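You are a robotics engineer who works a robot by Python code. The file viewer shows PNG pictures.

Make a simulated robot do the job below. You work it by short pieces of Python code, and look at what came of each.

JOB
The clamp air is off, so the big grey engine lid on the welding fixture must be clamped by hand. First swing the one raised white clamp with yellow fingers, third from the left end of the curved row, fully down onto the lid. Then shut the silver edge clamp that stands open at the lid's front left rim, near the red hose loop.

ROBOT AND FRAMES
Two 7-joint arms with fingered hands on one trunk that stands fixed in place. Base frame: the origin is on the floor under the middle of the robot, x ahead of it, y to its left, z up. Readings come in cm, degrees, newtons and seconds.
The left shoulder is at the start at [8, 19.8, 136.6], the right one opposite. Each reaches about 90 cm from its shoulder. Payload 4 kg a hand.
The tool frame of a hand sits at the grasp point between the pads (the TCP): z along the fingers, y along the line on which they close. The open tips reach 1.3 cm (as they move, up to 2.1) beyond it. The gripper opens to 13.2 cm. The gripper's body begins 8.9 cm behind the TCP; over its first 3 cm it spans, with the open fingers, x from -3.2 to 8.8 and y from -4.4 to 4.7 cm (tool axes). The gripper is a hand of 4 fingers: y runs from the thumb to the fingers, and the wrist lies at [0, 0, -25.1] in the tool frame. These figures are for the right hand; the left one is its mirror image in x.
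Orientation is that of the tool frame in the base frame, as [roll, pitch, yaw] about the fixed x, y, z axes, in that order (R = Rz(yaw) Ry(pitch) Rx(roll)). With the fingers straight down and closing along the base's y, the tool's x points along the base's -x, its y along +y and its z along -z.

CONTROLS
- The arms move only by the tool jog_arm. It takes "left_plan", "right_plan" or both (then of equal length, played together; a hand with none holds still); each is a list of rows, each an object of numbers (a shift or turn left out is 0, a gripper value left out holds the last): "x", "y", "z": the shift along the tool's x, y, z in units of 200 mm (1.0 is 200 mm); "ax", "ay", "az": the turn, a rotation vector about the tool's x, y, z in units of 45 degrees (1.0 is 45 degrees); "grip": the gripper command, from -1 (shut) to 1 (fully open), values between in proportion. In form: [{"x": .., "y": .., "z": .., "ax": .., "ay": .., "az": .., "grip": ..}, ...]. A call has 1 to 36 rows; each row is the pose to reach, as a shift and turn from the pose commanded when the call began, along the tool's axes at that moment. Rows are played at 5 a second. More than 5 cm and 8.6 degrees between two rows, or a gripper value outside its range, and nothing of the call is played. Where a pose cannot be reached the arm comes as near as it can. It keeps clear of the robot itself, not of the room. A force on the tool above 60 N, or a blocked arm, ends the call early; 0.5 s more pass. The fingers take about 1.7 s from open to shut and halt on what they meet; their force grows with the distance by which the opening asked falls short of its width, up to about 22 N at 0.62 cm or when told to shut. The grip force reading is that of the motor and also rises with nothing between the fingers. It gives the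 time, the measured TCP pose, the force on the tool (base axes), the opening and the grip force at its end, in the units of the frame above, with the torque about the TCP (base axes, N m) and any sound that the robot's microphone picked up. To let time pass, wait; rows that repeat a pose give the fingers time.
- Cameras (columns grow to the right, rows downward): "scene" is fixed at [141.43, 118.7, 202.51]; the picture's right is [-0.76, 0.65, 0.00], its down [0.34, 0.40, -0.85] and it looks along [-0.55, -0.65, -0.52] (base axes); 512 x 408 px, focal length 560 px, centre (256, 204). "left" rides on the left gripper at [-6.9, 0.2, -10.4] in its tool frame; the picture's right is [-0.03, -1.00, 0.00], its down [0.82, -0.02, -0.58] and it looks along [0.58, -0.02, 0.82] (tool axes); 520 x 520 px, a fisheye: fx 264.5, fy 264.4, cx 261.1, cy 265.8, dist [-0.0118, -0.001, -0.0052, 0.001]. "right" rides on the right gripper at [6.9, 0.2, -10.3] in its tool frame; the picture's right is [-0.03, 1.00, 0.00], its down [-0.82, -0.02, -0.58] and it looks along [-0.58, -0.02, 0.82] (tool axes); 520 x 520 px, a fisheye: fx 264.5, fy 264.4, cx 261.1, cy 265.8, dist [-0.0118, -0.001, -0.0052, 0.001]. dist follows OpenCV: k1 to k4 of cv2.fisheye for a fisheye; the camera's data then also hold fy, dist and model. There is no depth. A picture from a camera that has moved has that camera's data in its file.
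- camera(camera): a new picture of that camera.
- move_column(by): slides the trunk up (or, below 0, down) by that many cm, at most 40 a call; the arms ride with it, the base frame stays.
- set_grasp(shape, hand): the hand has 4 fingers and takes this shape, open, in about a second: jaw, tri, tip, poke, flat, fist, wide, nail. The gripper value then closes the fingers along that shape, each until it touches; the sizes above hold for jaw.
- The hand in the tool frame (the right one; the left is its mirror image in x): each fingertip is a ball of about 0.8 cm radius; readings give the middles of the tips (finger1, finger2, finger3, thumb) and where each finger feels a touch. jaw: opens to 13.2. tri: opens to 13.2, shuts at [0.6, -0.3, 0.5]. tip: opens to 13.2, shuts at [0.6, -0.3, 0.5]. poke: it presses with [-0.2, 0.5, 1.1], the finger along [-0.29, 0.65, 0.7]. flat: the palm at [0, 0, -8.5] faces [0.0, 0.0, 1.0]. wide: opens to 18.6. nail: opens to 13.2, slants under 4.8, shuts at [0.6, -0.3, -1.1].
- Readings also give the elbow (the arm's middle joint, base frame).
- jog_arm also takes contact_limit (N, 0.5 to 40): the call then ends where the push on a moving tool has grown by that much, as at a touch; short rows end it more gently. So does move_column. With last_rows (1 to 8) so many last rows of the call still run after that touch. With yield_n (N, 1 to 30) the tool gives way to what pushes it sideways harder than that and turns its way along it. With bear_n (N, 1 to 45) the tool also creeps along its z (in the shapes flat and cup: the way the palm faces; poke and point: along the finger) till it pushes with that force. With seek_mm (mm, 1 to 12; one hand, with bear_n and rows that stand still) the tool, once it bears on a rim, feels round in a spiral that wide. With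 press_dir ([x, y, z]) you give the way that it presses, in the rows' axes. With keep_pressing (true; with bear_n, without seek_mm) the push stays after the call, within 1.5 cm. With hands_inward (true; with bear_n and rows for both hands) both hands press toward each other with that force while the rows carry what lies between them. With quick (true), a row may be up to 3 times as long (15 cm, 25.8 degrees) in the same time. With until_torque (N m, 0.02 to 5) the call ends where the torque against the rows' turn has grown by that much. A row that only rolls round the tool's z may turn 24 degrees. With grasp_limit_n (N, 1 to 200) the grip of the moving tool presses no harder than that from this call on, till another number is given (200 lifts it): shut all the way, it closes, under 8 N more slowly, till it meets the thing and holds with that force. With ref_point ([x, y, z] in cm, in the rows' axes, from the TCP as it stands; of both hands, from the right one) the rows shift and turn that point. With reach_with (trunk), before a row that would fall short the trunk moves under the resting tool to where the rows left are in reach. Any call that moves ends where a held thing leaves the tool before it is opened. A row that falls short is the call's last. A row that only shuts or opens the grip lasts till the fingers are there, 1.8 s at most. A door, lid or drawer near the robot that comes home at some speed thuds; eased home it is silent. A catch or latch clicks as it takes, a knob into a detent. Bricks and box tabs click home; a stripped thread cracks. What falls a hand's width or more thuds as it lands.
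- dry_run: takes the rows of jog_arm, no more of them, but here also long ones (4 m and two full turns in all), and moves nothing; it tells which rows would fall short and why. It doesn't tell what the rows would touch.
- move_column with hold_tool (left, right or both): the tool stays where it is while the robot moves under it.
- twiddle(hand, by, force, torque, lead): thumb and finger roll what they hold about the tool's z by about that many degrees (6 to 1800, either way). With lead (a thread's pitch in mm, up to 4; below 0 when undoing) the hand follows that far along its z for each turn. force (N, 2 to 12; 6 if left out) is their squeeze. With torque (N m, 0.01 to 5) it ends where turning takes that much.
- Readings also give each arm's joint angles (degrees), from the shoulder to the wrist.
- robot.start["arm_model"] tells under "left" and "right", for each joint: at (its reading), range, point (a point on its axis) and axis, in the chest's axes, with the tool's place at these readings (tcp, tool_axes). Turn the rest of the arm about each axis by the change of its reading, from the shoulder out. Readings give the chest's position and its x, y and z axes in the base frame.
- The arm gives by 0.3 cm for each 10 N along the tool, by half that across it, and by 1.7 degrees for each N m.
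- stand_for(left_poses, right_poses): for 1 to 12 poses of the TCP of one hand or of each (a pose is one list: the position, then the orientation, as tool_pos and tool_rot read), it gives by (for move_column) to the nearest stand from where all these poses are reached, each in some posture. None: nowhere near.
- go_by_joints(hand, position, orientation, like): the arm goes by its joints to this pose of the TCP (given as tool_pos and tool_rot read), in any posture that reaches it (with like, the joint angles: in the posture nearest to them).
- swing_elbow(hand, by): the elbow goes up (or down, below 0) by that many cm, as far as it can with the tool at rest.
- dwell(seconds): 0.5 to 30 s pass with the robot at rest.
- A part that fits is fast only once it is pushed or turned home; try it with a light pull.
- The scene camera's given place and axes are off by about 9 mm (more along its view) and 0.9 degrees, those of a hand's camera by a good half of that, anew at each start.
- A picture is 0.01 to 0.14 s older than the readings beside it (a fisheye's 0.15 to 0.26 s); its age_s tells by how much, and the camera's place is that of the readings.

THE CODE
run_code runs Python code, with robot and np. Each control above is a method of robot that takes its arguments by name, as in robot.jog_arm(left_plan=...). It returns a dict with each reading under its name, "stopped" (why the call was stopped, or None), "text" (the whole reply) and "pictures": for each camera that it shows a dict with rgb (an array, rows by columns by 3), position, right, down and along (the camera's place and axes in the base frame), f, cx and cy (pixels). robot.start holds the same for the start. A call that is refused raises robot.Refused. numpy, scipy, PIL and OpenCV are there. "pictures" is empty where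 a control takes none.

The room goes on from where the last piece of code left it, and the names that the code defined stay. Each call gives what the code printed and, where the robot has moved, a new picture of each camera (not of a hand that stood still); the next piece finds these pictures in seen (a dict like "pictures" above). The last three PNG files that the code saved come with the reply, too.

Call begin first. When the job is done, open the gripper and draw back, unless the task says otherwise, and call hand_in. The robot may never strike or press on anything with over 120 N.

Request:
begin()

```text
The code runs in /workdir/runs/start0.
time: 0.0
left_tool_pos: [68.13, 19.86, 124.18]
left_tool_rot: [180.0, -0.1, -179.9]
left_contact_force: [0.1, -0.1, -0.1]
left_ft_torque: [0.02, 0.01, 0.01]
left_opening: 13.2
left_grasp_force: 0.1
left_shape: jaw
left_fingertips: [[-1.79, 7.33, 0.54], [1.85, 7.38, 0.46], [1.85, -7.42, 0.51], [-1.81, -7.46, 0.48]]
left_joint angles: [0.0, 69.6, 38.0, 8.8, 111.9, 157.3, -158.1]
left_elbow: [38.87, 19.7, 139.2]
right_tool_pos: [63.77, 0.57, 135.21]
right_tool_rot: [-179.9, -0.1, 180.0]
right_contact_force: [0.5, 0.0, 0.0]
right_ft_torque: [-0.01, -0.03, -0.07]
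right_opening: 13.21
right_grasp_force: 0.0
right_shape: jaw
right_fingertips: [[1.85, 7.44, 0.48], [-1.8, 7.37, 0.55], [-1.84, -7.35, 0.51], [1.76, -7.42, 0.51]]
right_joint angles: [-20.2, 97.7, 18.4, 2.1, 105.6, 164.0, 35.9]
right_elbow: [36.2, -9.22, 149.28]
trunk travel left (down, up): [-77.5, 6.5]
chest position: [0.55, 0.15, 136.49]
chest axes: [[1.0, 0.0, -0.004], [0.0, 1.0, -0.0007], [0.004, 0.0007, 1.0]]
at 0 s; pictures: scene, right, left
```

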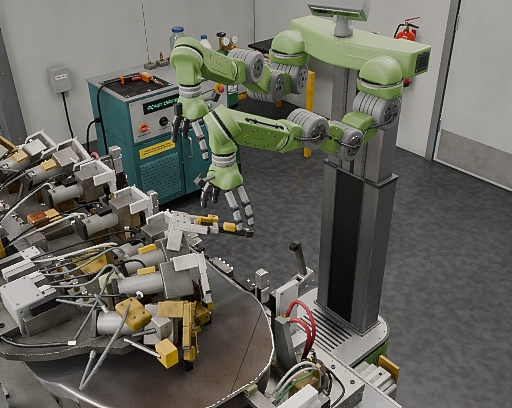

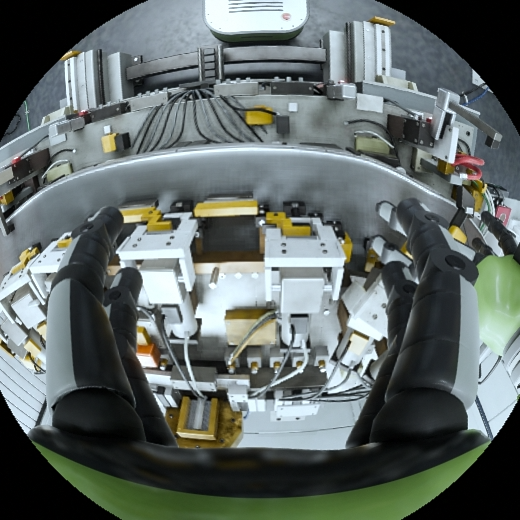

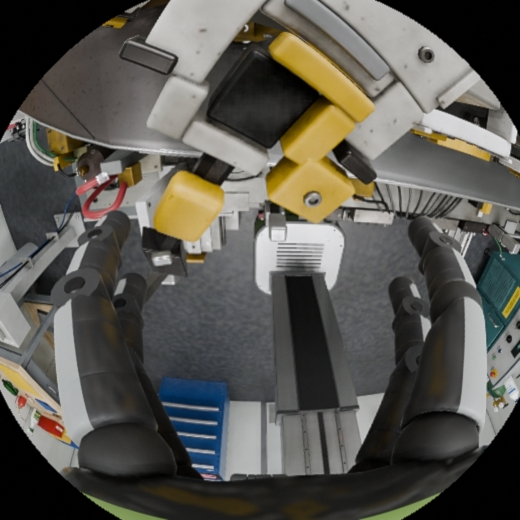

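```python
from PIL import Image
import cv2, os
s=robot.start
print(s.keys())
for k,p in s['pictures'].items():
    print(k,{a:b for a,b in p.items() if a!='rgb'})
def save(p,name,box=None,sc=2):
    im=Image.fromarray(p['rgb'] if isinstance(p,dict) else p)
    if box: im=im.crop(box)
    im=im.resize((int(im.width*sc),int(im.height*sc)),Image.LANCZOS); im.save(name)
save(s['pictures']['scene'],'a.png',(0,130,400,408),3.5)
save(s['pictures']['left'],'b.png',None,2)
save(s['pictures']['right'],'c.png',None,2)
print(s['arm_model'])
print(os.getcwd())
```

```text
dict_keys(['stopped', 'text', 'time', 'left_tool_pos', 'left_tool_rot', 'left_contact_force', 'left_ft_torque', 'left_opening', 'left_grasp_force', 'left_shape', 'left_fingertips', 'left_joint angles', 'left_elbow', 'right_tool_pos', 'right_tool_rot', 'right_contact_force', 'right_ft_torque', 'right_opening', 'right_grasp_force', 'right_shape', 'right_fingertips', 'right_joint angles', 'right_elbow', 'trunk travel left (down, up)', 'chest position', 'chest axes', 'pictures', 'arm_model'])
scene {'position': array([141.43, 118.7 , 202.51]), 'right': array([-0.7612,  0.6485,  0.    ]), 'down': array([ 0.3384,  0.3972, -0.8531]), 'along': array([-0.5532, -0.6494, -0.5218]), 'f': 560.5, 'cx': 256.0, 'cy': 204.0, 'age_s': 0.125}
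right {'position': array([ 56.71,   0.78, 145.47]), 'right': array([ 0.0266,  0.9997, -0.0022]), 'down': array([ 0.8172, -0.0205,  0.576 ]), 'along': array([ 0.5757, -0.0172, -0.8175]), 'f': 264.5, 'cx': 261.1, 'cy': 265.8, 'fy': 264.4, 'dist': array([-0.0118, -0.001 , -0.0052,  0.001 ]), 'model': 'fisheye', 'age_s': 0.179}
left {'position': array([ 75.06,  20.13, 134.55]), 'right': array([ 0.0257, -0.9997,  0.0014]), 'down': array([-0.8161, -0.0202,  0.5776]), 'along': array([-0.5774, -0.016 , -0.8163]), 'f': 264.5, 'cx': 261.1, 'cy': 265.8, 'fy': 264.4, 'dist': array([-0.0118, -0.001 , -0.0052,  0.001 ]), 'model': 'fisheye', 'age_s': 0.237}
{'left': {'at': [0.0, 69.57, 38.05, 8.75, 111.89, 157.28, -158.1], 'range': [[-107.0, 107.0], [-66.0, 124.0], [-26.0, 95.0], [2.0, 147.0], [-164.0, 164.0], [-164.0, 164.0], [-172.0, 172.0]], 'point': [[7.41, 19.65, 10.06], [7.45, 19.66, 0.06], [23.21, 19.66, -5.74], [38.09, 19.65, 2.84], [48.44, 19.65, 3.99], [66.99, 19.65, 13.28], [67.04, 19.65, 6.28]], 'axis': [[-0.004, -0.0007, 1.0], [0.0, -1.0, -0.0007], [0.0, -1.0, -0.0007], [0.0, -1.0, -0.0007], [-0.8941, 0.0004, -0.4478], [-0.807, 0.3226, 0.4947], [-0.007, -0.0006, 1.0]], 'slides': [False, False, False, False, False, False, False], 'tcp': [67.17, 19.66, -11.86], 'tool_axes': [[-1.0, -0.0002, -0.007], [-0.0002, 1.0, 0.0006], [0.007, 0.0006, -1.0]]}, 'right': {'at': [-20.21, 97.67, 18.43, 2.11, 105.63, 164.0, 35.87], 'range': [[-107.0, 107.0], [-66.0, 124.0], [-26.0, 95.0], [2.0, 147.0], [-164.0, 164.0], [-164.0, 164.0], [-172.0, 172.0]], 'point': [[7.41, -19.85, 10.04], [7.45, -19.85, 0.03], [23.06, -14.1, 2.34], [35.68, -9.44, 13.02], [45.35, -5.88, 14.5], [62.47, 0.43, 24.38], [62.51, 0.43, 17.38]], 'axis': [[0.004, 0.0007, -1.0], [0.3455, -0.9384, 0.0007], [0.3455, -0.9384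, 0.0007], [0.3455, -0.9384, 0.0007], [0.8251, 0.3041, 0.4762], [0.7049, 0.5077, -0.4952], [0.0066, 0.0006, -1.0]], 'slides': [False, False, False, False, False, False, False], 'tcp': [62.63, 0.44, -0.75], 'tool_axes': [[-1.0, -0.0001, -0.0065], [-0.0001, 1.0, 0.0006], [0.0066, 0.0006, -1.0]]}}
/workdir/runs/start0
at 0 s; pictures: a.png, b.png, c.png
```

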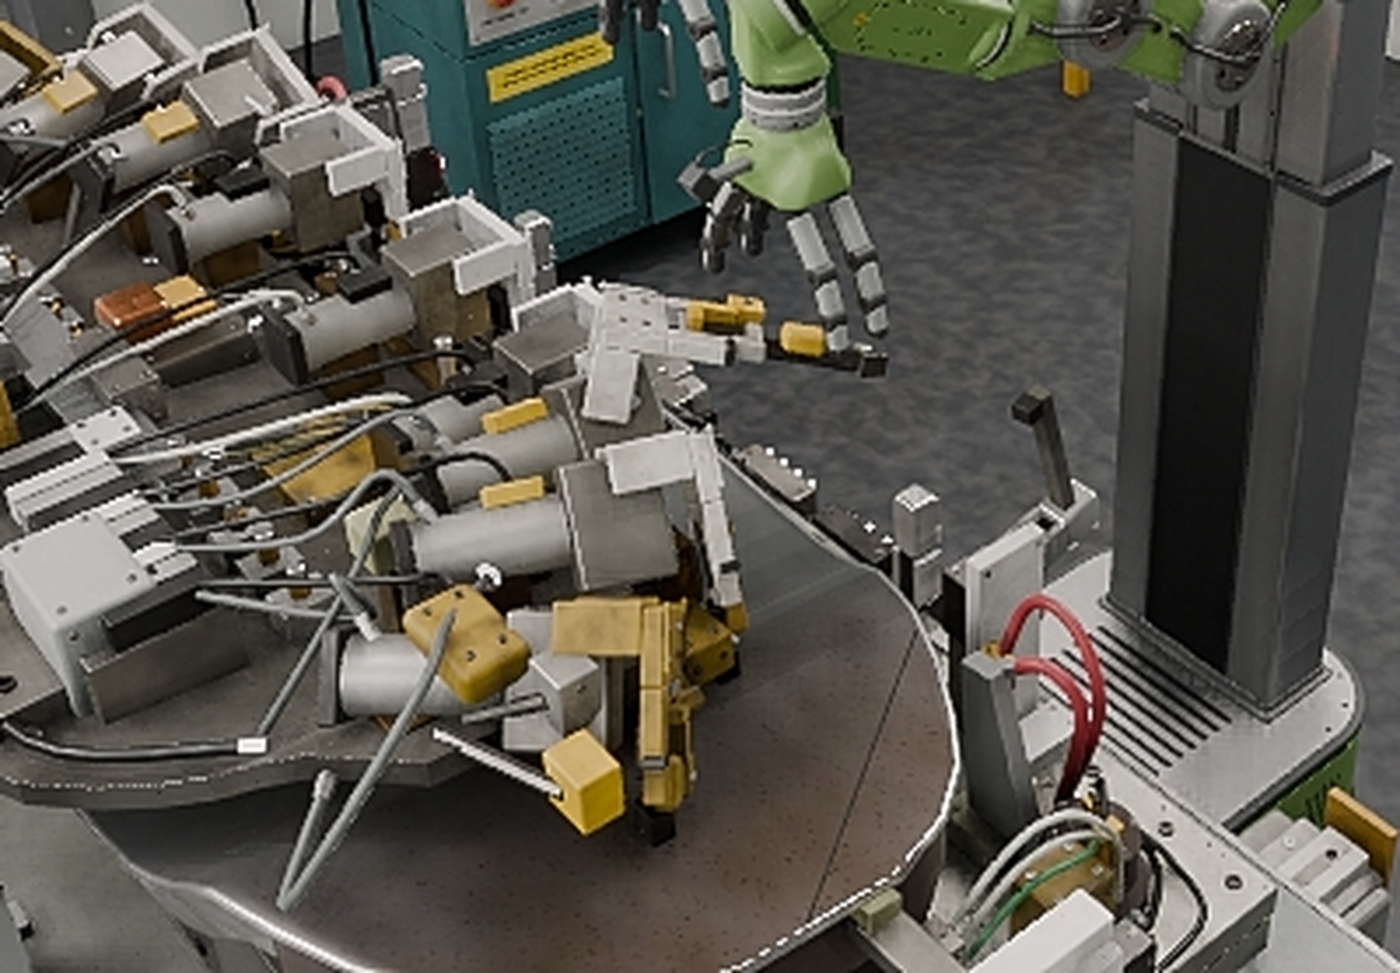

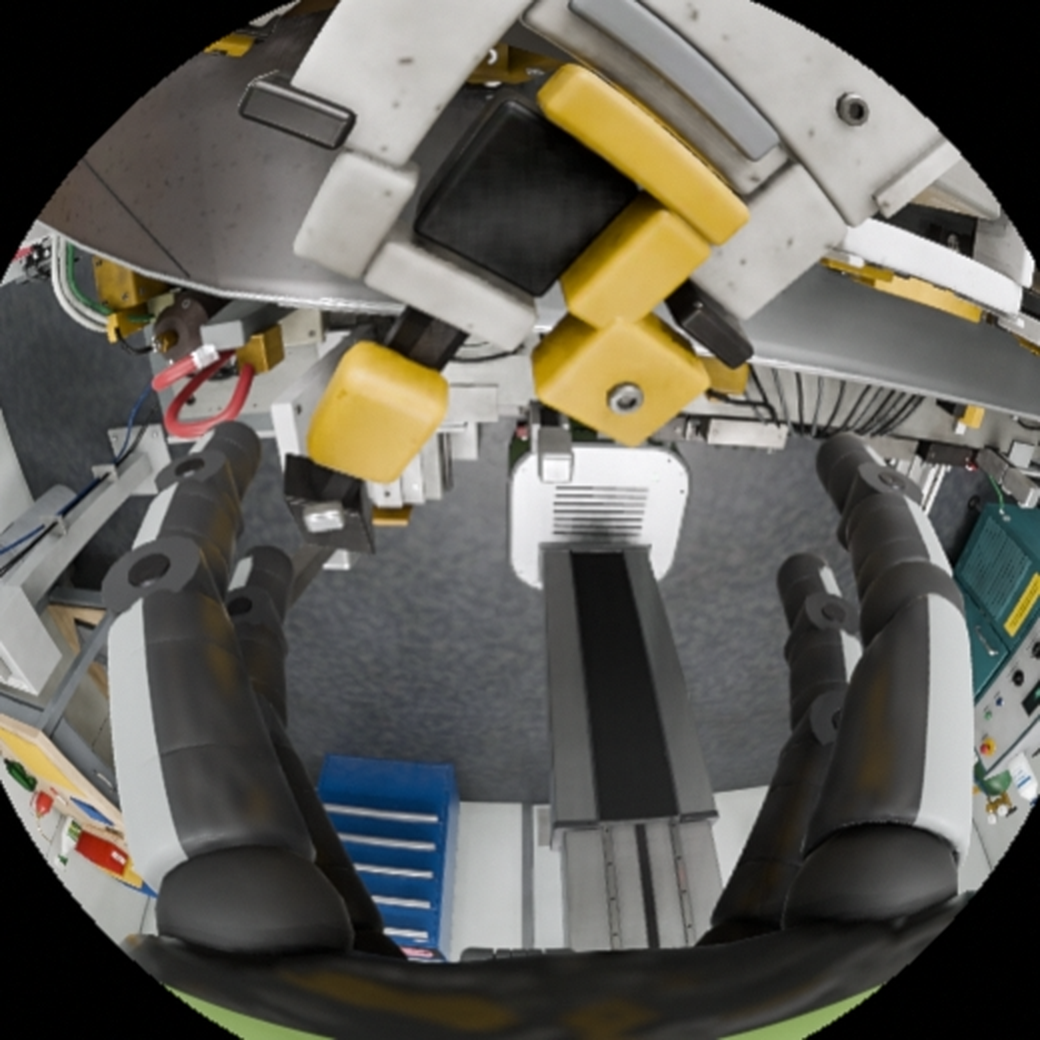

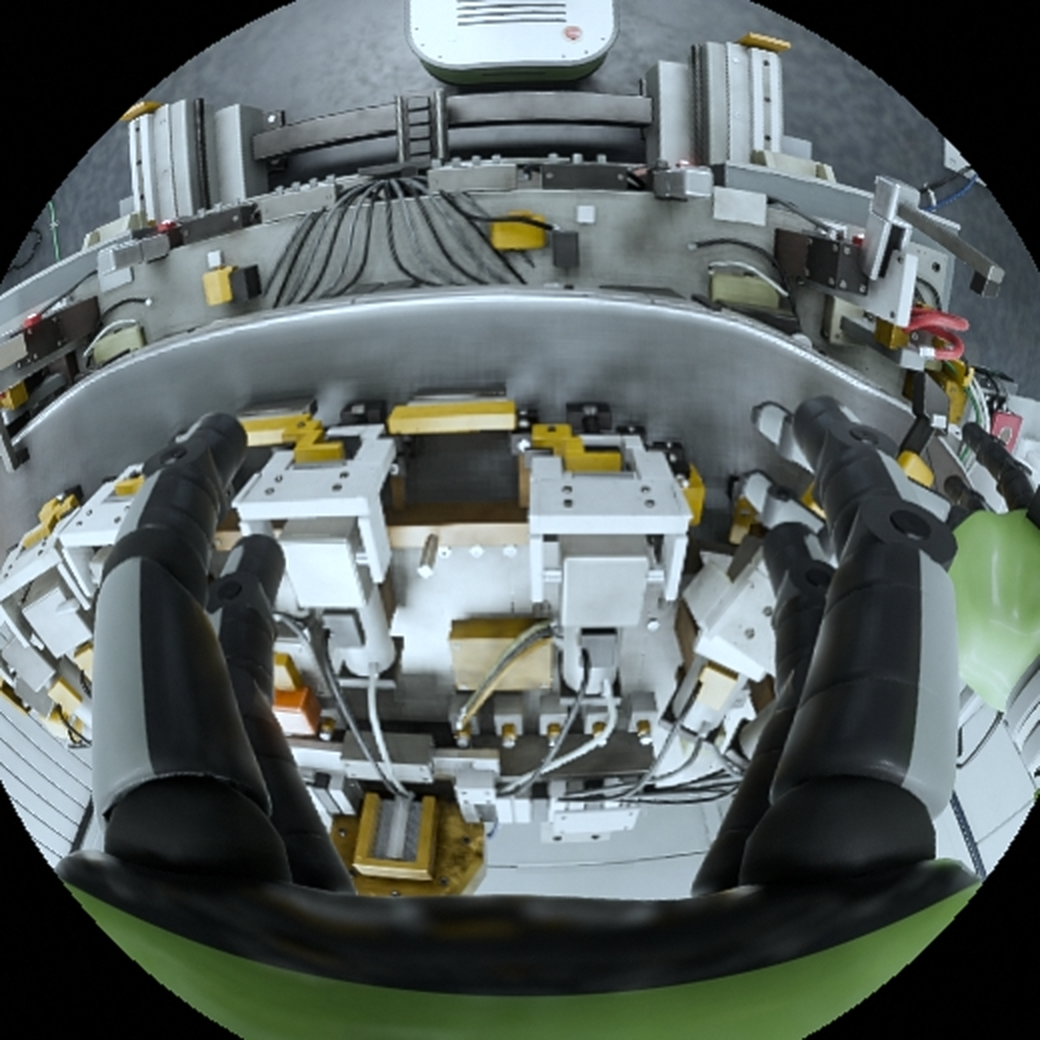

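```python
from scipy.spatial.transform import Rotation as Rot
np.set_printoptions(precision=2,suppress=True,linewidth=160)
def axes(p):
    M=np.array([p['right'],p['down'],p['along']],float).T
    U,_,Vt=np.linalg.svd(M); return U@Vt
def ray(p,u,v):
    fx=p['f']; fy=p.get('fy',fx)
    x=(u-p['cx'])/fx; y=(v-p['cy'])/fy
    if p.get('model')=='fisheye':
        td=np.hypot(x,y); k=p['dist']; t=td
        for _ in range(20):
            f=t*(1+k[0]*t**2+k[1]*t**4+k[2]*t**6+k[3]*t**8)-td
            df=1+3*k[0]*t**2+5*k[1]*t**4+7*k[2]*t**6+9*k[3]*t**8
            t-=f/df
        d=np.array([np.sin(t)*x/max(td,1e-9),np.sin(t)*y/max(td,1e-9),np.cos(t)])
    else: d=np.array([x,y,1.0])
    d=axes(p)@d
    return np.array(p['position'],float),d/np.linalg.norm(d)
def proj(p,X):
    X=np.atleast_2d(X); c=(X-p['position'])@axes(p)
    fx=p['f']; fy=p.get('fy',fx)
    if p.get('model')=='fisheye':
        r=np.hypot(c[:,0],c[:,1]); t=np.arctan2(r,c[:,2]); k=p['dist']
        td=t*(1+k[0]*t**2+k[1]*t**4+k[2]*t**6+k[3]*t**8)
        x=td*c[:,0]/np.maximum(r,1e-9); y=td*c[:,1]/np.maximum(r,1e-9)
    else: x=c[:,0]/c[:,2]; y=c[:,1]/c[:,2]
    return np.c_[x*fx+p['cx'],y*fy+p['cy']].squeeze()
def tri(*obs):
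    A=np.zeros((3,3)); b=np.zeros(3); rs=[]
    for p,u,v in obs:
        o,d=ray(p,u,v); M=np.eye(3)-np.outer(d,d); A+=M; b+=M@o; rs.append((o,M))
    X=np.linalg.solve(A,b)
    return X,np.array([np.linalg.norm(M@(X-o)) for o,M in rs])
def onz(p,u,v,z):
    o,d=ray(p,u,v); return o+d*(z-o[2])/d[2]
P0=s['pictures']; S0,L0,R0=P0['scene'],P0['left'],P0['right']
def sa(u,v): return (S0,u/3.5,130+v/3.5)
print('yellow finger',tri(sa(803,335),(L0,375/2,405/2)))
print('black end',tri(sa(873,358),(L0,325/2,515/2)))
print('yellow sq',tri(sa(745,303),(L0,622/2,395/2)))
print('yellow finger R',tri(sa(803,335),(R0,913/2,467/2)))
print('edge clamp tip',tri(sa(1028,403),(R0,990/2,280/2)))
print('edge clamp root',tri(sa(1065,495),(R0,895/2,200/2)))
print('small post',tri(sa(915,495),(R0,697/2,182/2),(L0,555/2,465/2)))
print('red hose',tri(sa(1045,600),(R0,965/2,325/2)))
```

```text
yellow finger (array([ 69.99,  23.7 , 123.12]), array([0.54, 0.54]))
black end (array([ 65.38,  26.52, 120.62]), array([0.28, 0.28]))
yellow sq (array([ 70.75,  17.94, 123.6 ]), array([0.34, 0.34]))
yellow finger R (array([ 68.78,  23.36, 122.84]), array([0.29, 0.29]))
edge clamp tip (array([ 56.19,  33.81, 116.47]), array([0.07, 0.07]))
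edge clamp root (array([ 51.26,  33.04, 104.52]), array([0.46, 0.46]))
small post (array([53.35, 16.83, 95.44]), array([0.85, 0.12, 0.83]))
red hose (array([ 61.68,  42.39, 106.17]), array([0.32, 0.32]))
at 0 s; pictures: none, as the robot has not moved
```

```python
st=dict(s)
def RM(rpy): return Rot.from_euler('xyz',rpy,degrees=True).as_matrix()
cmd={h:(np.array(s[h+'_tool_pos'],float),RM(s[h+'_tool_rot'])) for h in('left','right')}
def upd(r):
    global st
    st.update({k:v for k,v in r.items()})
    return r
def pose(h): return np.array(st[h+'_tool_pos'],float),RM(st[h+'_tool_rot'])
def rows_for(h,poses,grip=None):
    p0,R0_=pose(h); rows=[]
    for p,R in poses:
        d=R0_.T@(np.array(p)-p0)/20; w=Rot.from_matrix(R0_.T@R).as_rotvec(degrees=True)/45
        row=dict(x=d[0],y=d[1],z=d[2],ax=w[0],ay=w[1],az=w[2])
        row={k:float(v) for k,v in row.items()}
        if grip is not None: row['grip']=grip
        rows.append(row)
    return rows
def line(h,p=None,R=None,step=3.0,astep=6.0):
    p0,R0_=pose(h)
    p=p0 if p is None else np.array(p,float); R=R0_ if R is None else R
    w=Rot.from_matrix(R0_.T@R).as_rotvec()
    n=int(max(1,np.ceil(np.linalg.norm(p-p0)/step),np.ceil(np.degrees(np.linalg.norm(w))/astep)))
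    return [(p0+(p-p0)*i/n,R0_@Rot.from_rotvec(w*i/n).as_matrix()) for i in range(1,n+1)]
def show(r,h):
    print(h,'t',r.get('time'),'stop',r['stopped'],'pos',r[h+'_tool_pos'],'rot',r[h+'_tool_rot'],'F',r[h+'_contact_force'],'T',r[h+'_ft_torque'],'open',r[h+'_opening'],'elbow',r[h+'_elbow'],'J',r[h+'_joint angles'])
def move(h,p=None,R=None,step=3.0,astep=6.0,grip=None,**kw):
    rows=rows_for(h,line(h,p,R,step,astep),grip)
    r=upd(robot.jog_arm(**{h+'_plan':rows},**kw)); show(r,h); return r
def dry(h,p=None,R=None):
    rows=rows_for(h,line(h,p,R,5,8))
    r=robot.dry_run(**{h+'_plan':rows}); print(r['text']); return r
def cam(c):
    r=robot.camera(camera=c); return r['pictures'][c]
r=move('left',[68.13,19.86,130],step=1.5,contact_limit=8)
print(r['text'])
L1=cam('left')
r=move('left',[68.13,19.86,137],step=2)
L2=cam('left')
save(L1,'a.png'); save(L2,'b.png')
```

```text
left t 2.9 stop None pos [68.24, 19.72, 129.95] rot [-179.9, -0.1, -179.9] F [1.5, -0.7, -0.6] T [-0.02, 0.02, 0.02] open 13.2 elbow [38.61, 19.49, 145.01] J [-0.2, 84.9, 27.9, 3.7, 111.2, 158.1, -158.7]
time: 2.9
left_tool_pos: [68.24, 19.72, 129.95]
left_tool_rot: [-179.9, -0.1, -179.9]
left_contact_force: [1.5, -0.7, -0.6]
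left_ft_torque: [-0.02, 0.02, 0.02]
left_opening: 13.2
left_grasp_force: 0.0
left_shape: jaw
left_fingertips: [[-1.79, 7.33, 0.54], [1.85, 7.38, 0.46], [1.85, -7.42, 0.51], [-1.81, -7.46, 0.48]]
left_joint angles: [-0.2, 84.9, 27.9, 3.7, 111.2, 158.1, -158.7]
left_elbow: [38.61, 19.49, 145.01]
right_tool_pos: [63.75, 0.55, 135.21]
right_tool_rot: [-179.8, -0.2, 180.0]
right_contact_force: [-0.2, -0.3, -0.7]
right_ft_torque: [0.0, -0.01, -0.04]
right_opening: 13.21
right_grasp_force: 0.1
right_shape: jaw
right_fingertips: [[1.85, 7.44, 0.48], [-1.8, 7.37, 0.55], [-1.84, -7.35, 0.51], [1.76, -7.42, 0.51]]
right_joint angles: [-20.2, 97.8, 18.2, 2.1, 105.6, 164.0, 35.8]
right_elbow: [36.14, -9.46, 149.37]
left joints allow a turn about the tool's z of: [10.0, -330.0]
trunk travel left (down, up): [-77.5, 6.5]
chest position: [0.55, 0.15, 136.49]
chest axes: [[1.0, 0.0, -0.004], [0.0, 1.0, -0.0006], [0.004, 0.0006, 1.0]]
left t 4.9 stop None pos [67.96, 19.87, 136.97] rot [-179.9, 0.0, -179.9] F [0.1, 0.2, -0.7] T [-0.01, 0.01, -0.01] open 13.2 elbow [38.53, 19.93, 151.31] J [0.1, 114.4, -9.7, 13.3, 106.8, 162.9, -163.2]
at 5 s; pictures: scene, left, a.png, b.png
```

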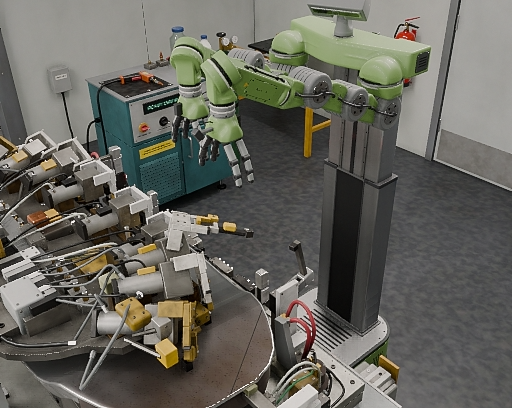

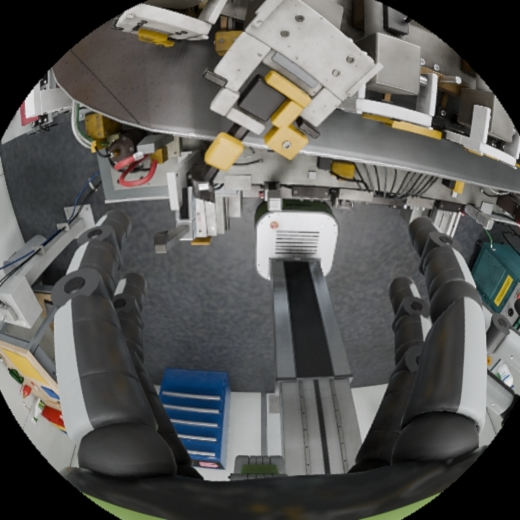

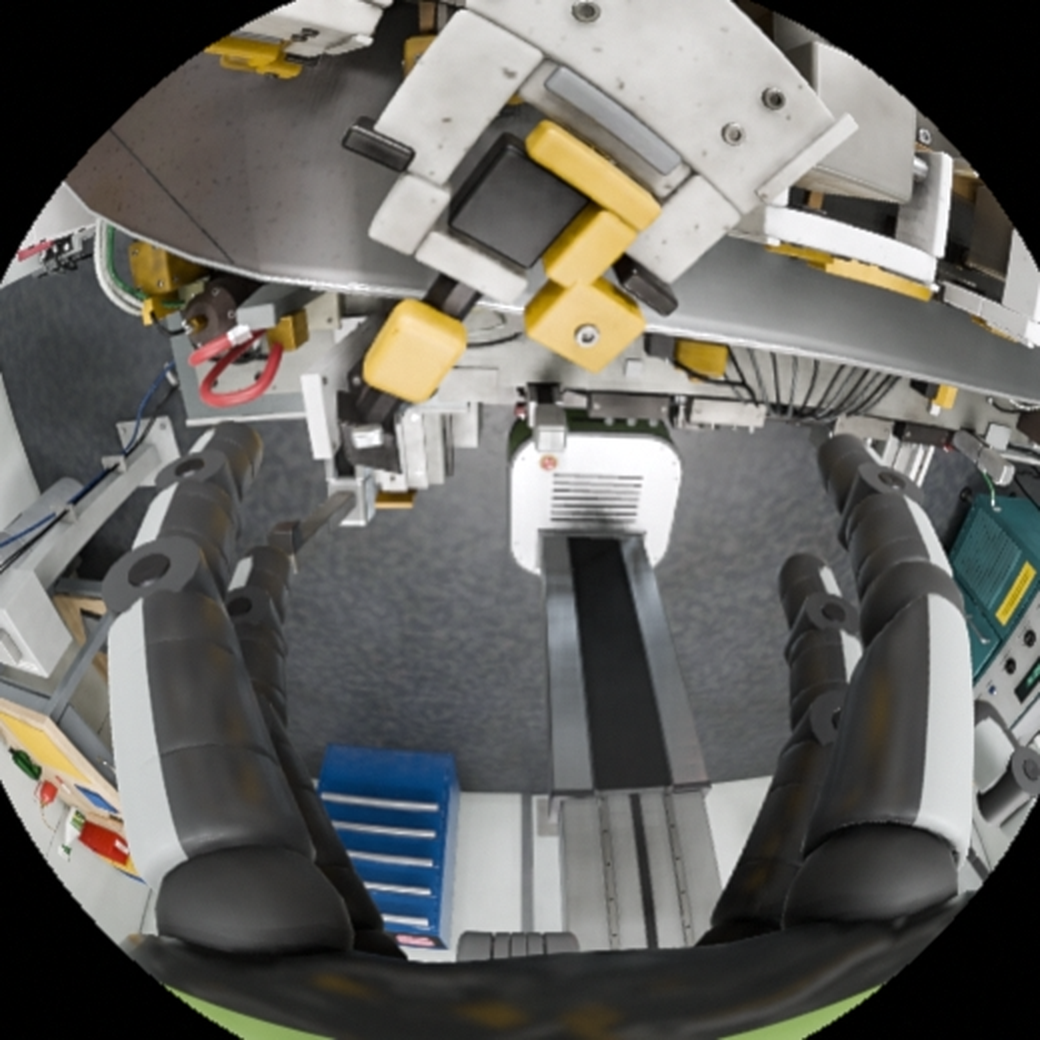

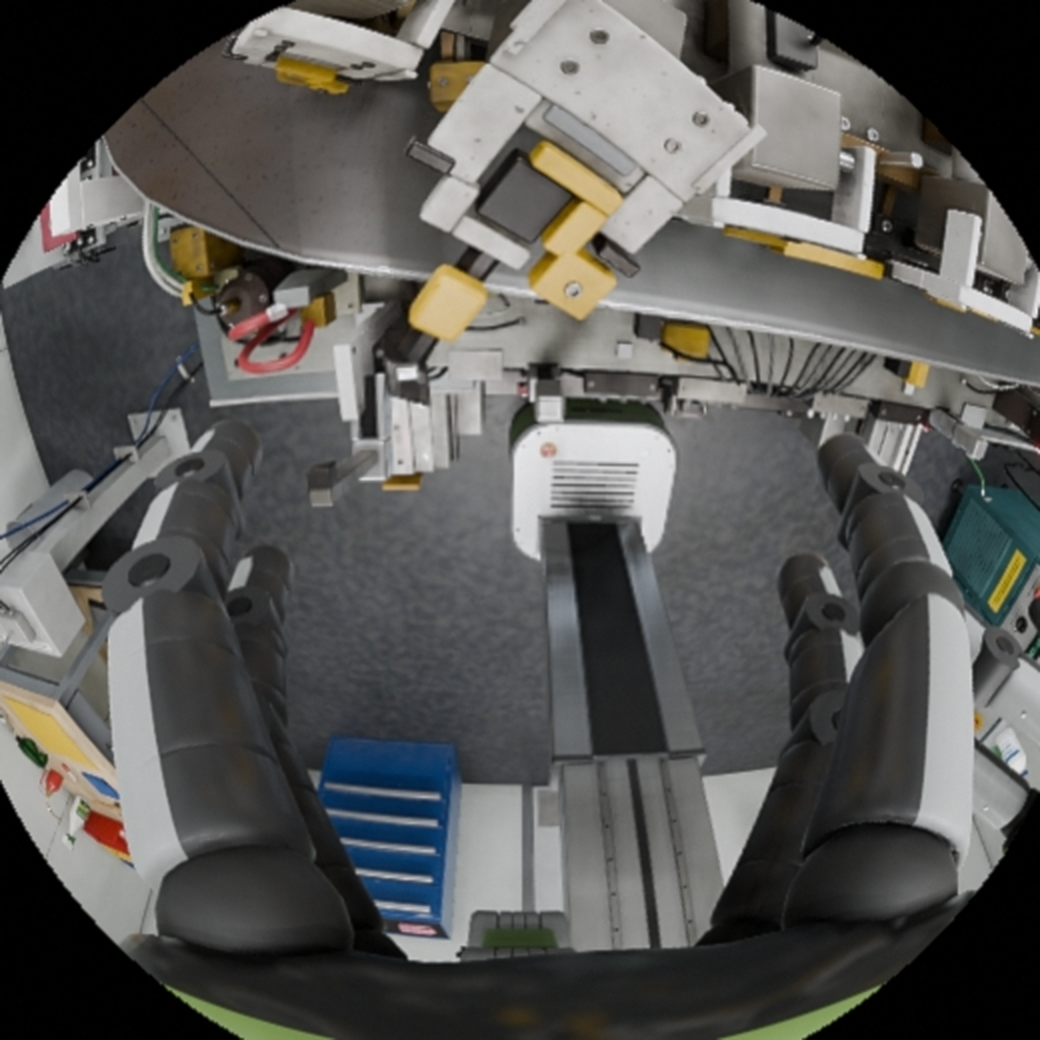

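```python
def T2(*obs): return tri(*[(p,u/2-0.25,v/2-0.25) for p,u,v in obs])
print('ysq screw',T2((L0,624,397),(L1,588,335),(L2,573,290)))
print('screw1',T2((L0,852,108),(L1,733,133),(L2,672,146)))
print('screw2',T2((L1,773,98),(L2,701,118)))
print('screw3',T2((L1,586,11),(L2,570,67)))
print('black end',T2((L0,322,517),(L1,367,436),(L2,406,372)))
print('black sq corner low',T2((L0,540,293),(L1,528,267),(L2,528,242)))
print('black sq corner left',T2((L0,417,228),(L1,451,222),(L2,479,210)))
print('white corner left',T2((L0,295,245),(L1,370,230),(L2,421,215)))
print('edge tip',T2((L1,283,535),(L2,320,480)))
S1=seen['scene']
save(S1,'a.png',(120,185,280,305),8)
save(S1,'b.png',(230,220,370,400),6)
save(R0,'c.png',(380,60,520,220),7)
```

```text
ysq screw (array([ 71.22,  17.79, 123.93]), array([0.08, 0.19, 0.11]))
screw1 (array([ 78.03,  14.42, 125.78]), array([0.04, 0.14, 0.11]))
screw2 (array([ 79.14,  13.78, 127.11]), array([0.03, 0.03]))
screw3 (array([ 80.12,  18.69, 128.55]), array([0.06, 0.06]))
black end (array([ 66.7 ,  25.74, 122.09]), array([0.12, 0.22, 0.12]))
black sq corner low (array([ 73.25,  19.71, 123.18]), array([0.05, 0.18, 0.17]))
black sq corner left (array([ 74.76,  21.83, 125.23]), array([0.08, 0.18, 0.11]))
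white corner left (array([ 74.64,  24.16, 125.07]), array([0.07, 0.2 , 0.14]))
edge tip (array([ 54.51,  36.08, 111.91]), array([0.12, 0.12]))
at 5 s; pictures: a.png, b.png, c.png
```

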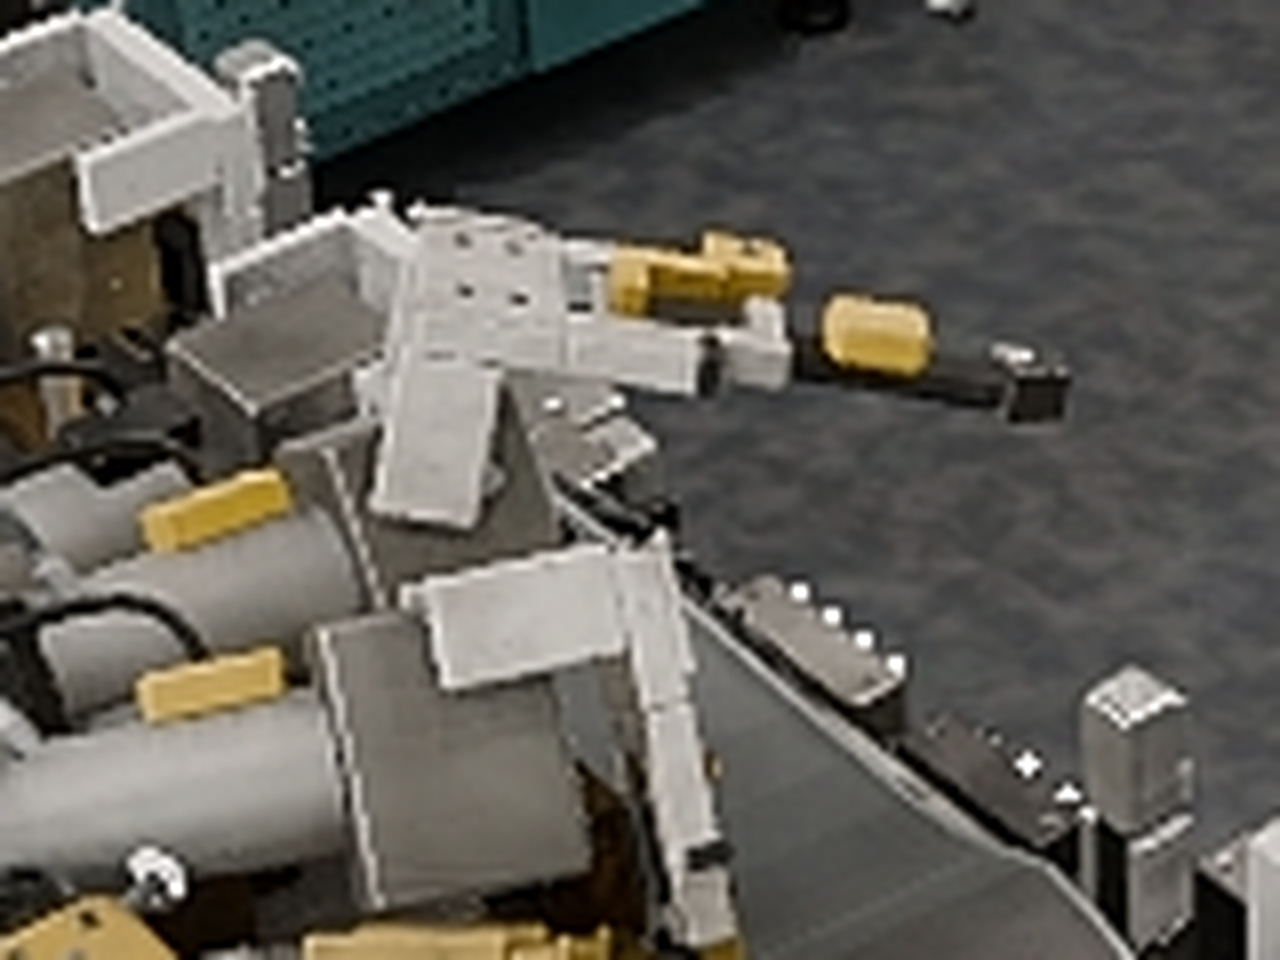

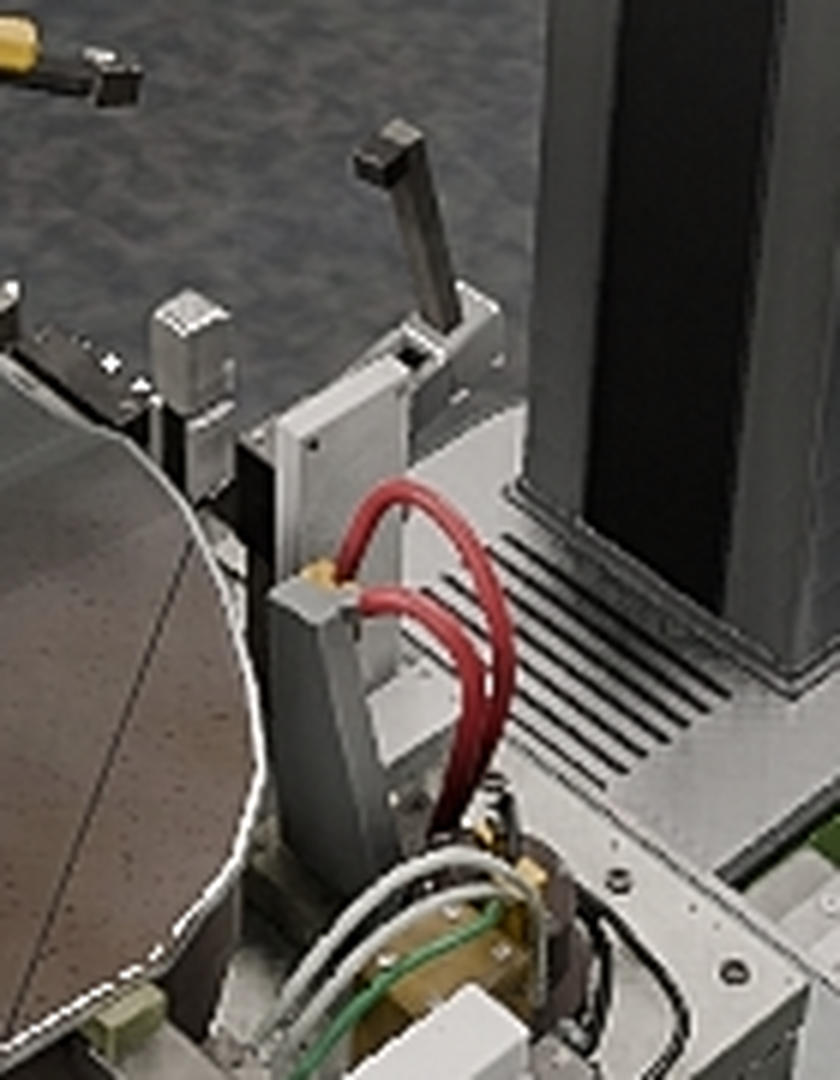

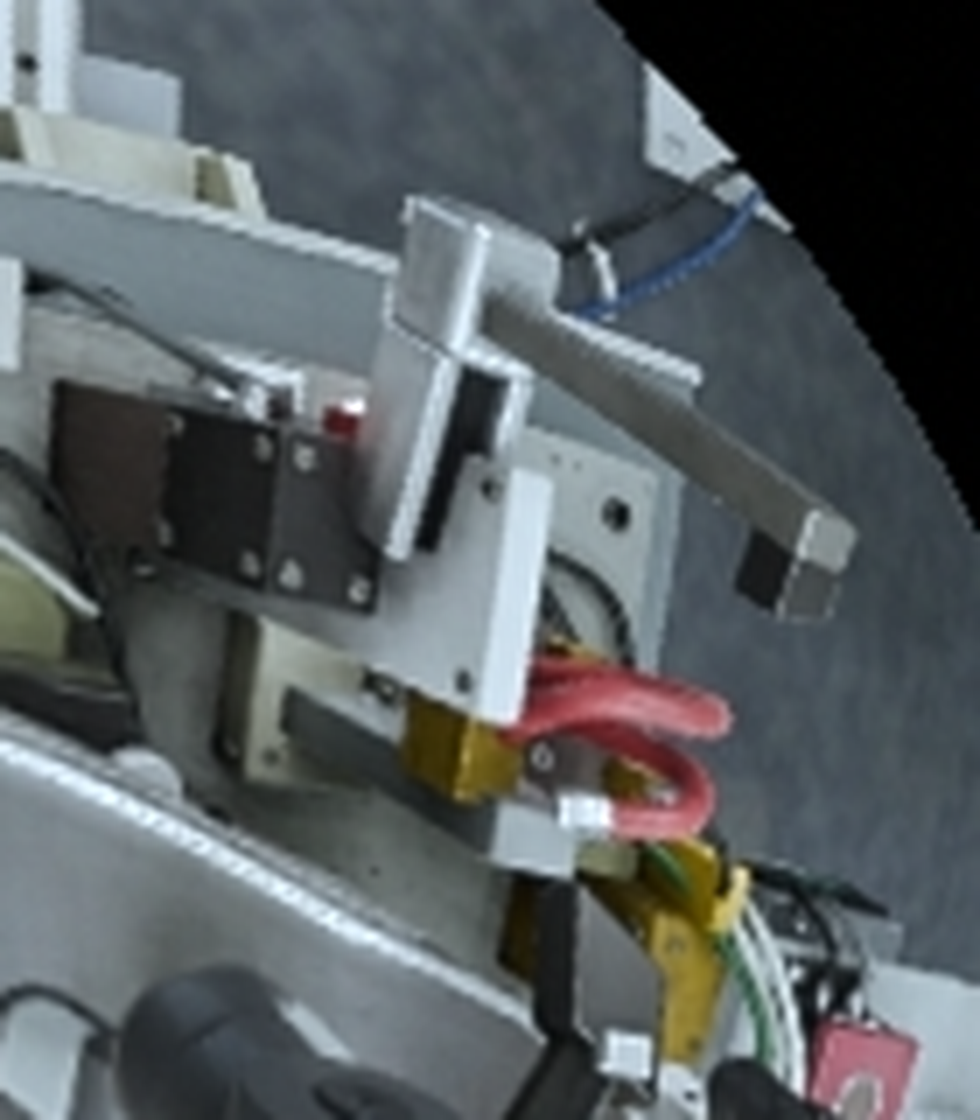

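```python
views=[('scene',S0,None),('left',L0,(np.array(s['left_tool_pos']),RM(s['left_tool_rot']))),('right',R0,(np.array(s['right_tool_pos']),RM(s['right_tool_rot'])))]
views+= [('left',L1,None),('left',L2,None)]
def snap(h):
    upd(robot.dwell(seconds=0.5))
    p=cam(h); views.append((h,p,pose(h))); return p
Rd=RM([180,0,180])
dry('left',[76,30,135],Rd)
r=move('left',[74,30,135],Rd)
L3=snap('left')
r=move('left',[68,42,135],Rd)
L4=snap('left')
save(L3,'a.png'); save(L4,'b.png')
```

```text
left hand would fall short: row 1, 2, 3 (row 1: joint 6 at its end (1 is at the shoulder); short by 4.4 cm and 0.0 degrees; no clear posture reaches the last pose from here; it does with the tool turned by [0.0, -30.0, 0.0] degrees about the base axes; with reach_with the robot looks for a place from which the rows are in reach)
left fingertips at the last pose, as now bent (base frame): [[77.6, 37.4, 134.6], [74.0, 37.4, 134.6], [74.0, 22.6, 134.6], [77.6, 22.6, 134.6]]
left t 5.5 stop None pos [67.86, 20.11, 136.92] rot [-179.9, -0.1, -179.9] F [-0.5, -0.2, 0.6] T [-0.03, 0.0, 0.02] open 13.2 elbow [38.53, 19.93, 151.31] J [0.1, 114.5, -10.0, 13.5, 106.6, 163.1, -163.5]
left t 7.3 stop None pos [67.9, 28.11, 136.25] rot [179.9, 0.3, 180.0] F [-0.1, -0.1, -0.6] T [-0.04, -0.01, 0.02] open 13.2 elbow [38.8, 23.81, 150.41] J [7.9, 112.7, -9.5, 14.9, 107.4, 162.0, -170.5]
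at 8 s; pictures: scene, left, a.png, b.png
```

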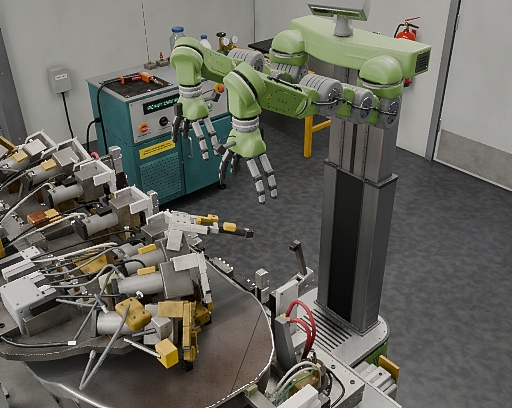

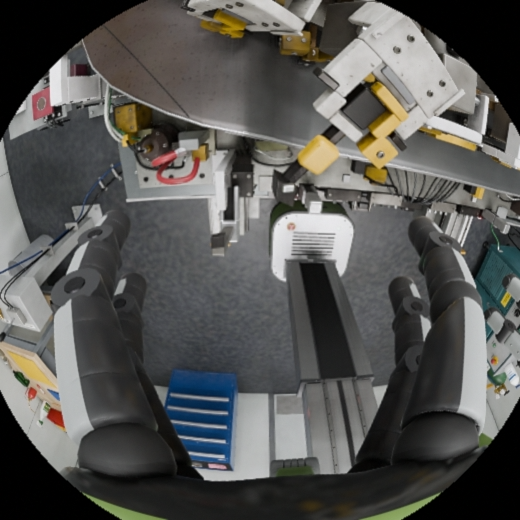

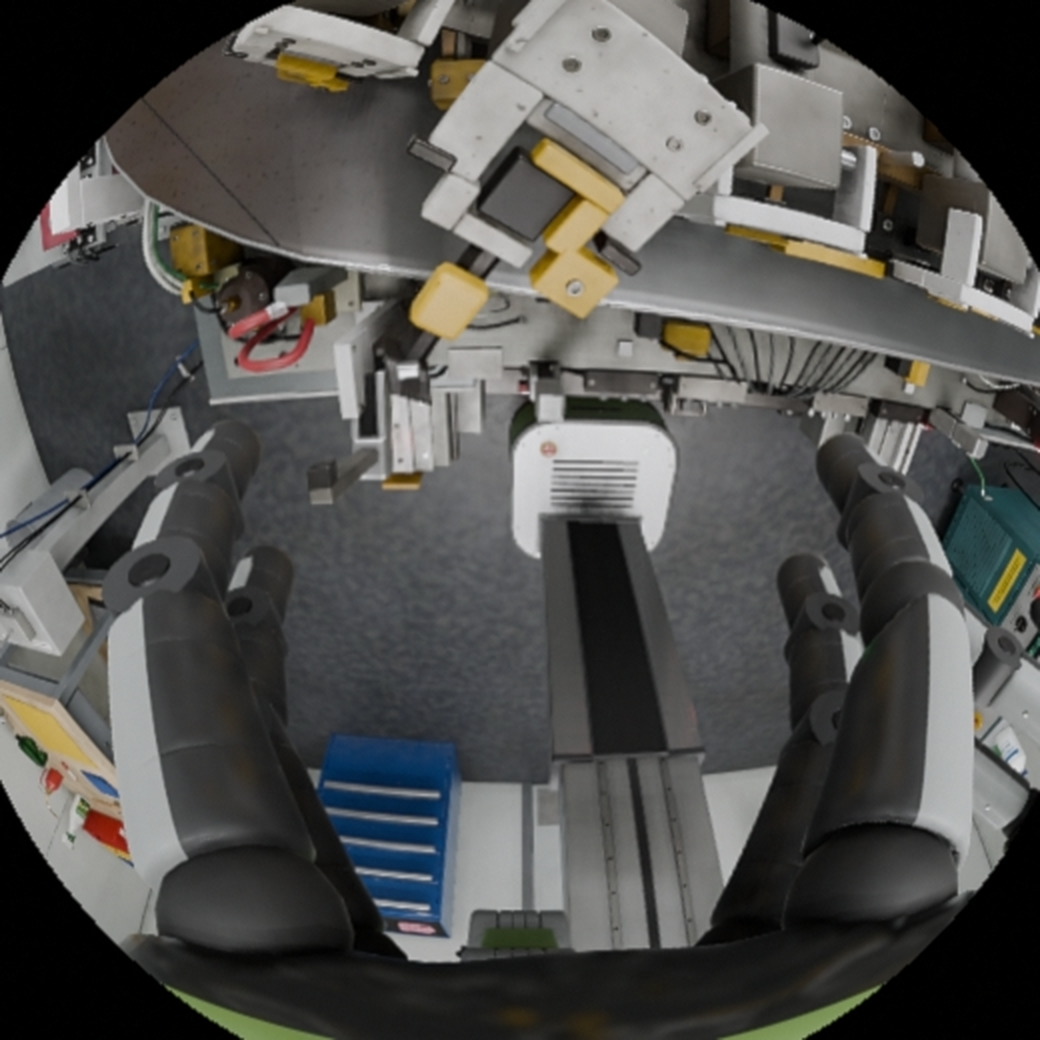

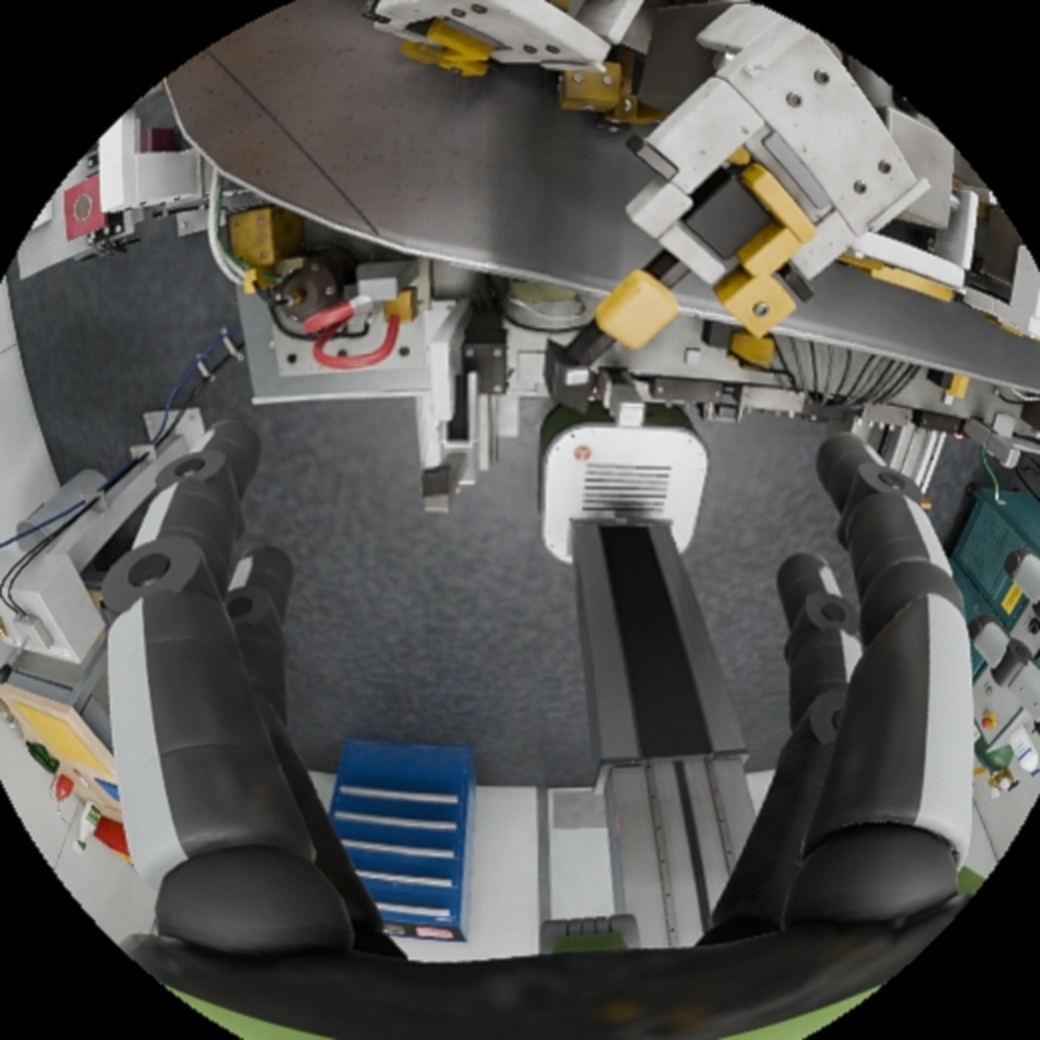

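```python
from scipy.optimize import least_squares
AM=s['arm_model']
def fk(h,q,full=False):
    m=AM[h]; R=np.eye(3); t=np.zeros(3); pts=[]
    for i in range(7):
        a=np.array(m['axis'][i]); a=a/np.linalg.norm(a); c=np.array(m['point'][i])
        pts.append(R@c+t)
        Ri=Rot.from_rotvec(a*np.radians(q[i]-m['at'][i])).as_matrix()
        t=R@(c-Ri@c)+t; R=R@Ri
    p=R@np.array(m['tcp'])+t; Rt=R@np.array(m['tool_axes']).T
    C=np.array(st['chest axes']).T; c0=np.array(st['chest position'])
    if full: return C@p+c0,C@Rt,np.array([C@x+c0 for x in pts])
    return C@p+c0,C@Rt
print(fk('left',st['left_joint angles'],True),pose('left'))
def ik(h,p,R,q0=None,dz=0):
    rg=np.array(AM[h]['range']); q0=np.array(st[h+'_joint angles'] if q0 is None else q0,float)
    q0=np.clip(q0,rg[:,0]+.5,rg[:,1]-.5)
    def f(q):
        pp,RR=fk(h,q); pp=pp+[0,0,dz]
        return np.r_[pp-p,Rot.from_matrix(RR.T@R).as_rotvec(degrees=True)*0.5,(q-q0)*0.002]
    o=least_squares(f,q0,bounds=(rg[:,0],rg[:,1]))
    return o.x,np.linalg.norm(o.fun[:6])
def RY(a): return Rot.from_euler('y',a,degrees=True).as_matrix()
def RZ(a): return Rot.from_euler('z',a,degrees=True).as_matrix()
def RX(a): return Rot.from_euler('x',a,degrees=True).as_matrix()
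for p,R in [([76,28,137],RY(-30)@Rd),([72,40,137],RZ(15)@RY(-30)@Rd),([66,28,137],RY(-55)@Rd)]:
    print(ik('left',np.array(p),R)); dry('left',p,R)
```

```text
(array([ 67.2 ,  28.15, 136.46]), array([[-1.  , -0.  ,  0.01],
       [-0.  ,  1.  ,  0.  ],
       [-0.01,  0.  , -1.  ]]), array([[  7.92,  19.86, 146.67],
       [  7.92,  19.86, 136.67],
       [ 23.27,  21.99, 143.15],
       [ 38.66,  24.12, 150.46],
       [ 48.88,  25.54, 151.87],
       [ 67.02,  28.07, 161.6 ],
       [ 67.07,  28.09, 154.6 ]])) (array([ 67.87,  28.15, 136.02]), array([[-1.,  0.,  0.],
       [ 0.,  1.,  0.],
       [-0.,  0., -1.]]))
(array([   8.34,   86.91,   -2.95,   56.38,  127.98,  143.3 , -152.14]), np.float64(0.0010513880680273482))
every row is in reach
left fingertips at the last pose, as now bent (base frame): [[77.5, 35.3, 137.5], [74.4, 35.3, 135.7], [74.3, 20.5, 135.7], [77.4, 20.5, 137.5]]
(array([  18.01,   83.4 ,   -0.74,   61.45,  118.55,  151.5 , -155.03]), np.float64(0.0011248129090339416))
every row is in reach
left fingertips at the last pose, as now bent (base frame): [[71.6, 47.6, 137.5], [68.6, 46.8, 135.7], [72.3, 32.5, 135.7], [75.4, 33.3, 137.5]]
(array([  12.25,   54.17,    6.8 ,  110.08,  122.95,  157.39, -160.34]), np.float64(0.0019240020249968383))
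left hand would fall short: row 1 (row 1: joint 4 at its end (1 is at the shoulder); short by 0.3 cm and 7.0 degrees; another posture of the arm reaches the last pose; with reach_with the robot looks for a place from which the rows are in reach)
left fingertips at the last pose, as now bent (base frame): [[67.1, 35.4, 138.2], [65.1, 35.4, 135.2], [65.0, 20.6, 135.2], [67.1, 20.6, 138.2]]
at 8 s; pictures: scene
```

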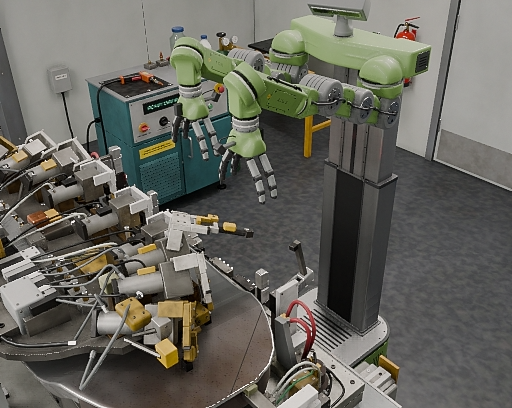

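```python
r=move('left',[76,28,137],RY(-30)@Rd)
L5=snap('left')
r=move('left',[72,40,135],RZ(10)@RY(-30)@Rd)
L6=snap('left')
r=move('left',[66,30,134],RY(-40)@Rd)
L7=snap('left')
save(L5,'a.png'); save(L6,'b.png'); save(L7,'c.png')
```

```text
left t 9.5 stop None pos [75.82, 27.73, 137.05] rot [179.9, 30.2, 179.7] F [0.2, -0.4, 0.1] T [0.0, 0.0, 0.0] open 13.2 elbow [39.09, 24.43, 139.45] J [8.3, 75.9, 30.8, 29.6, 134.4, 134.6, -146.4]
left t 11.5 stop None pos [71.96, 40.19, 134.99] rot [-179.8, 30.0, -170.2] F [0.4, 0.2, 0.0] T [-0.01, 0.02, -0.02] open 13.2 elbow [37.21, 30.25, 137.11] J [19.5, 68.3, 37.1, 32.1, 133.0, 137.5, -149.0]
left t 13.3 stop None pos [66.0, 30.17, 133.68] rot [-179.8, 40.1, -179.6] F [-0.4, -0.6, 1.0] T [0.0, 0.01, -0.02] open 13.2 elbow [31.29, 25.74, 128.42] J [13.9, 31.9, 71.2, 47.4, 132.6, 143.7, -153.8]
at 14 s; pictures: scene, left, a.png, b.png, c.png
```

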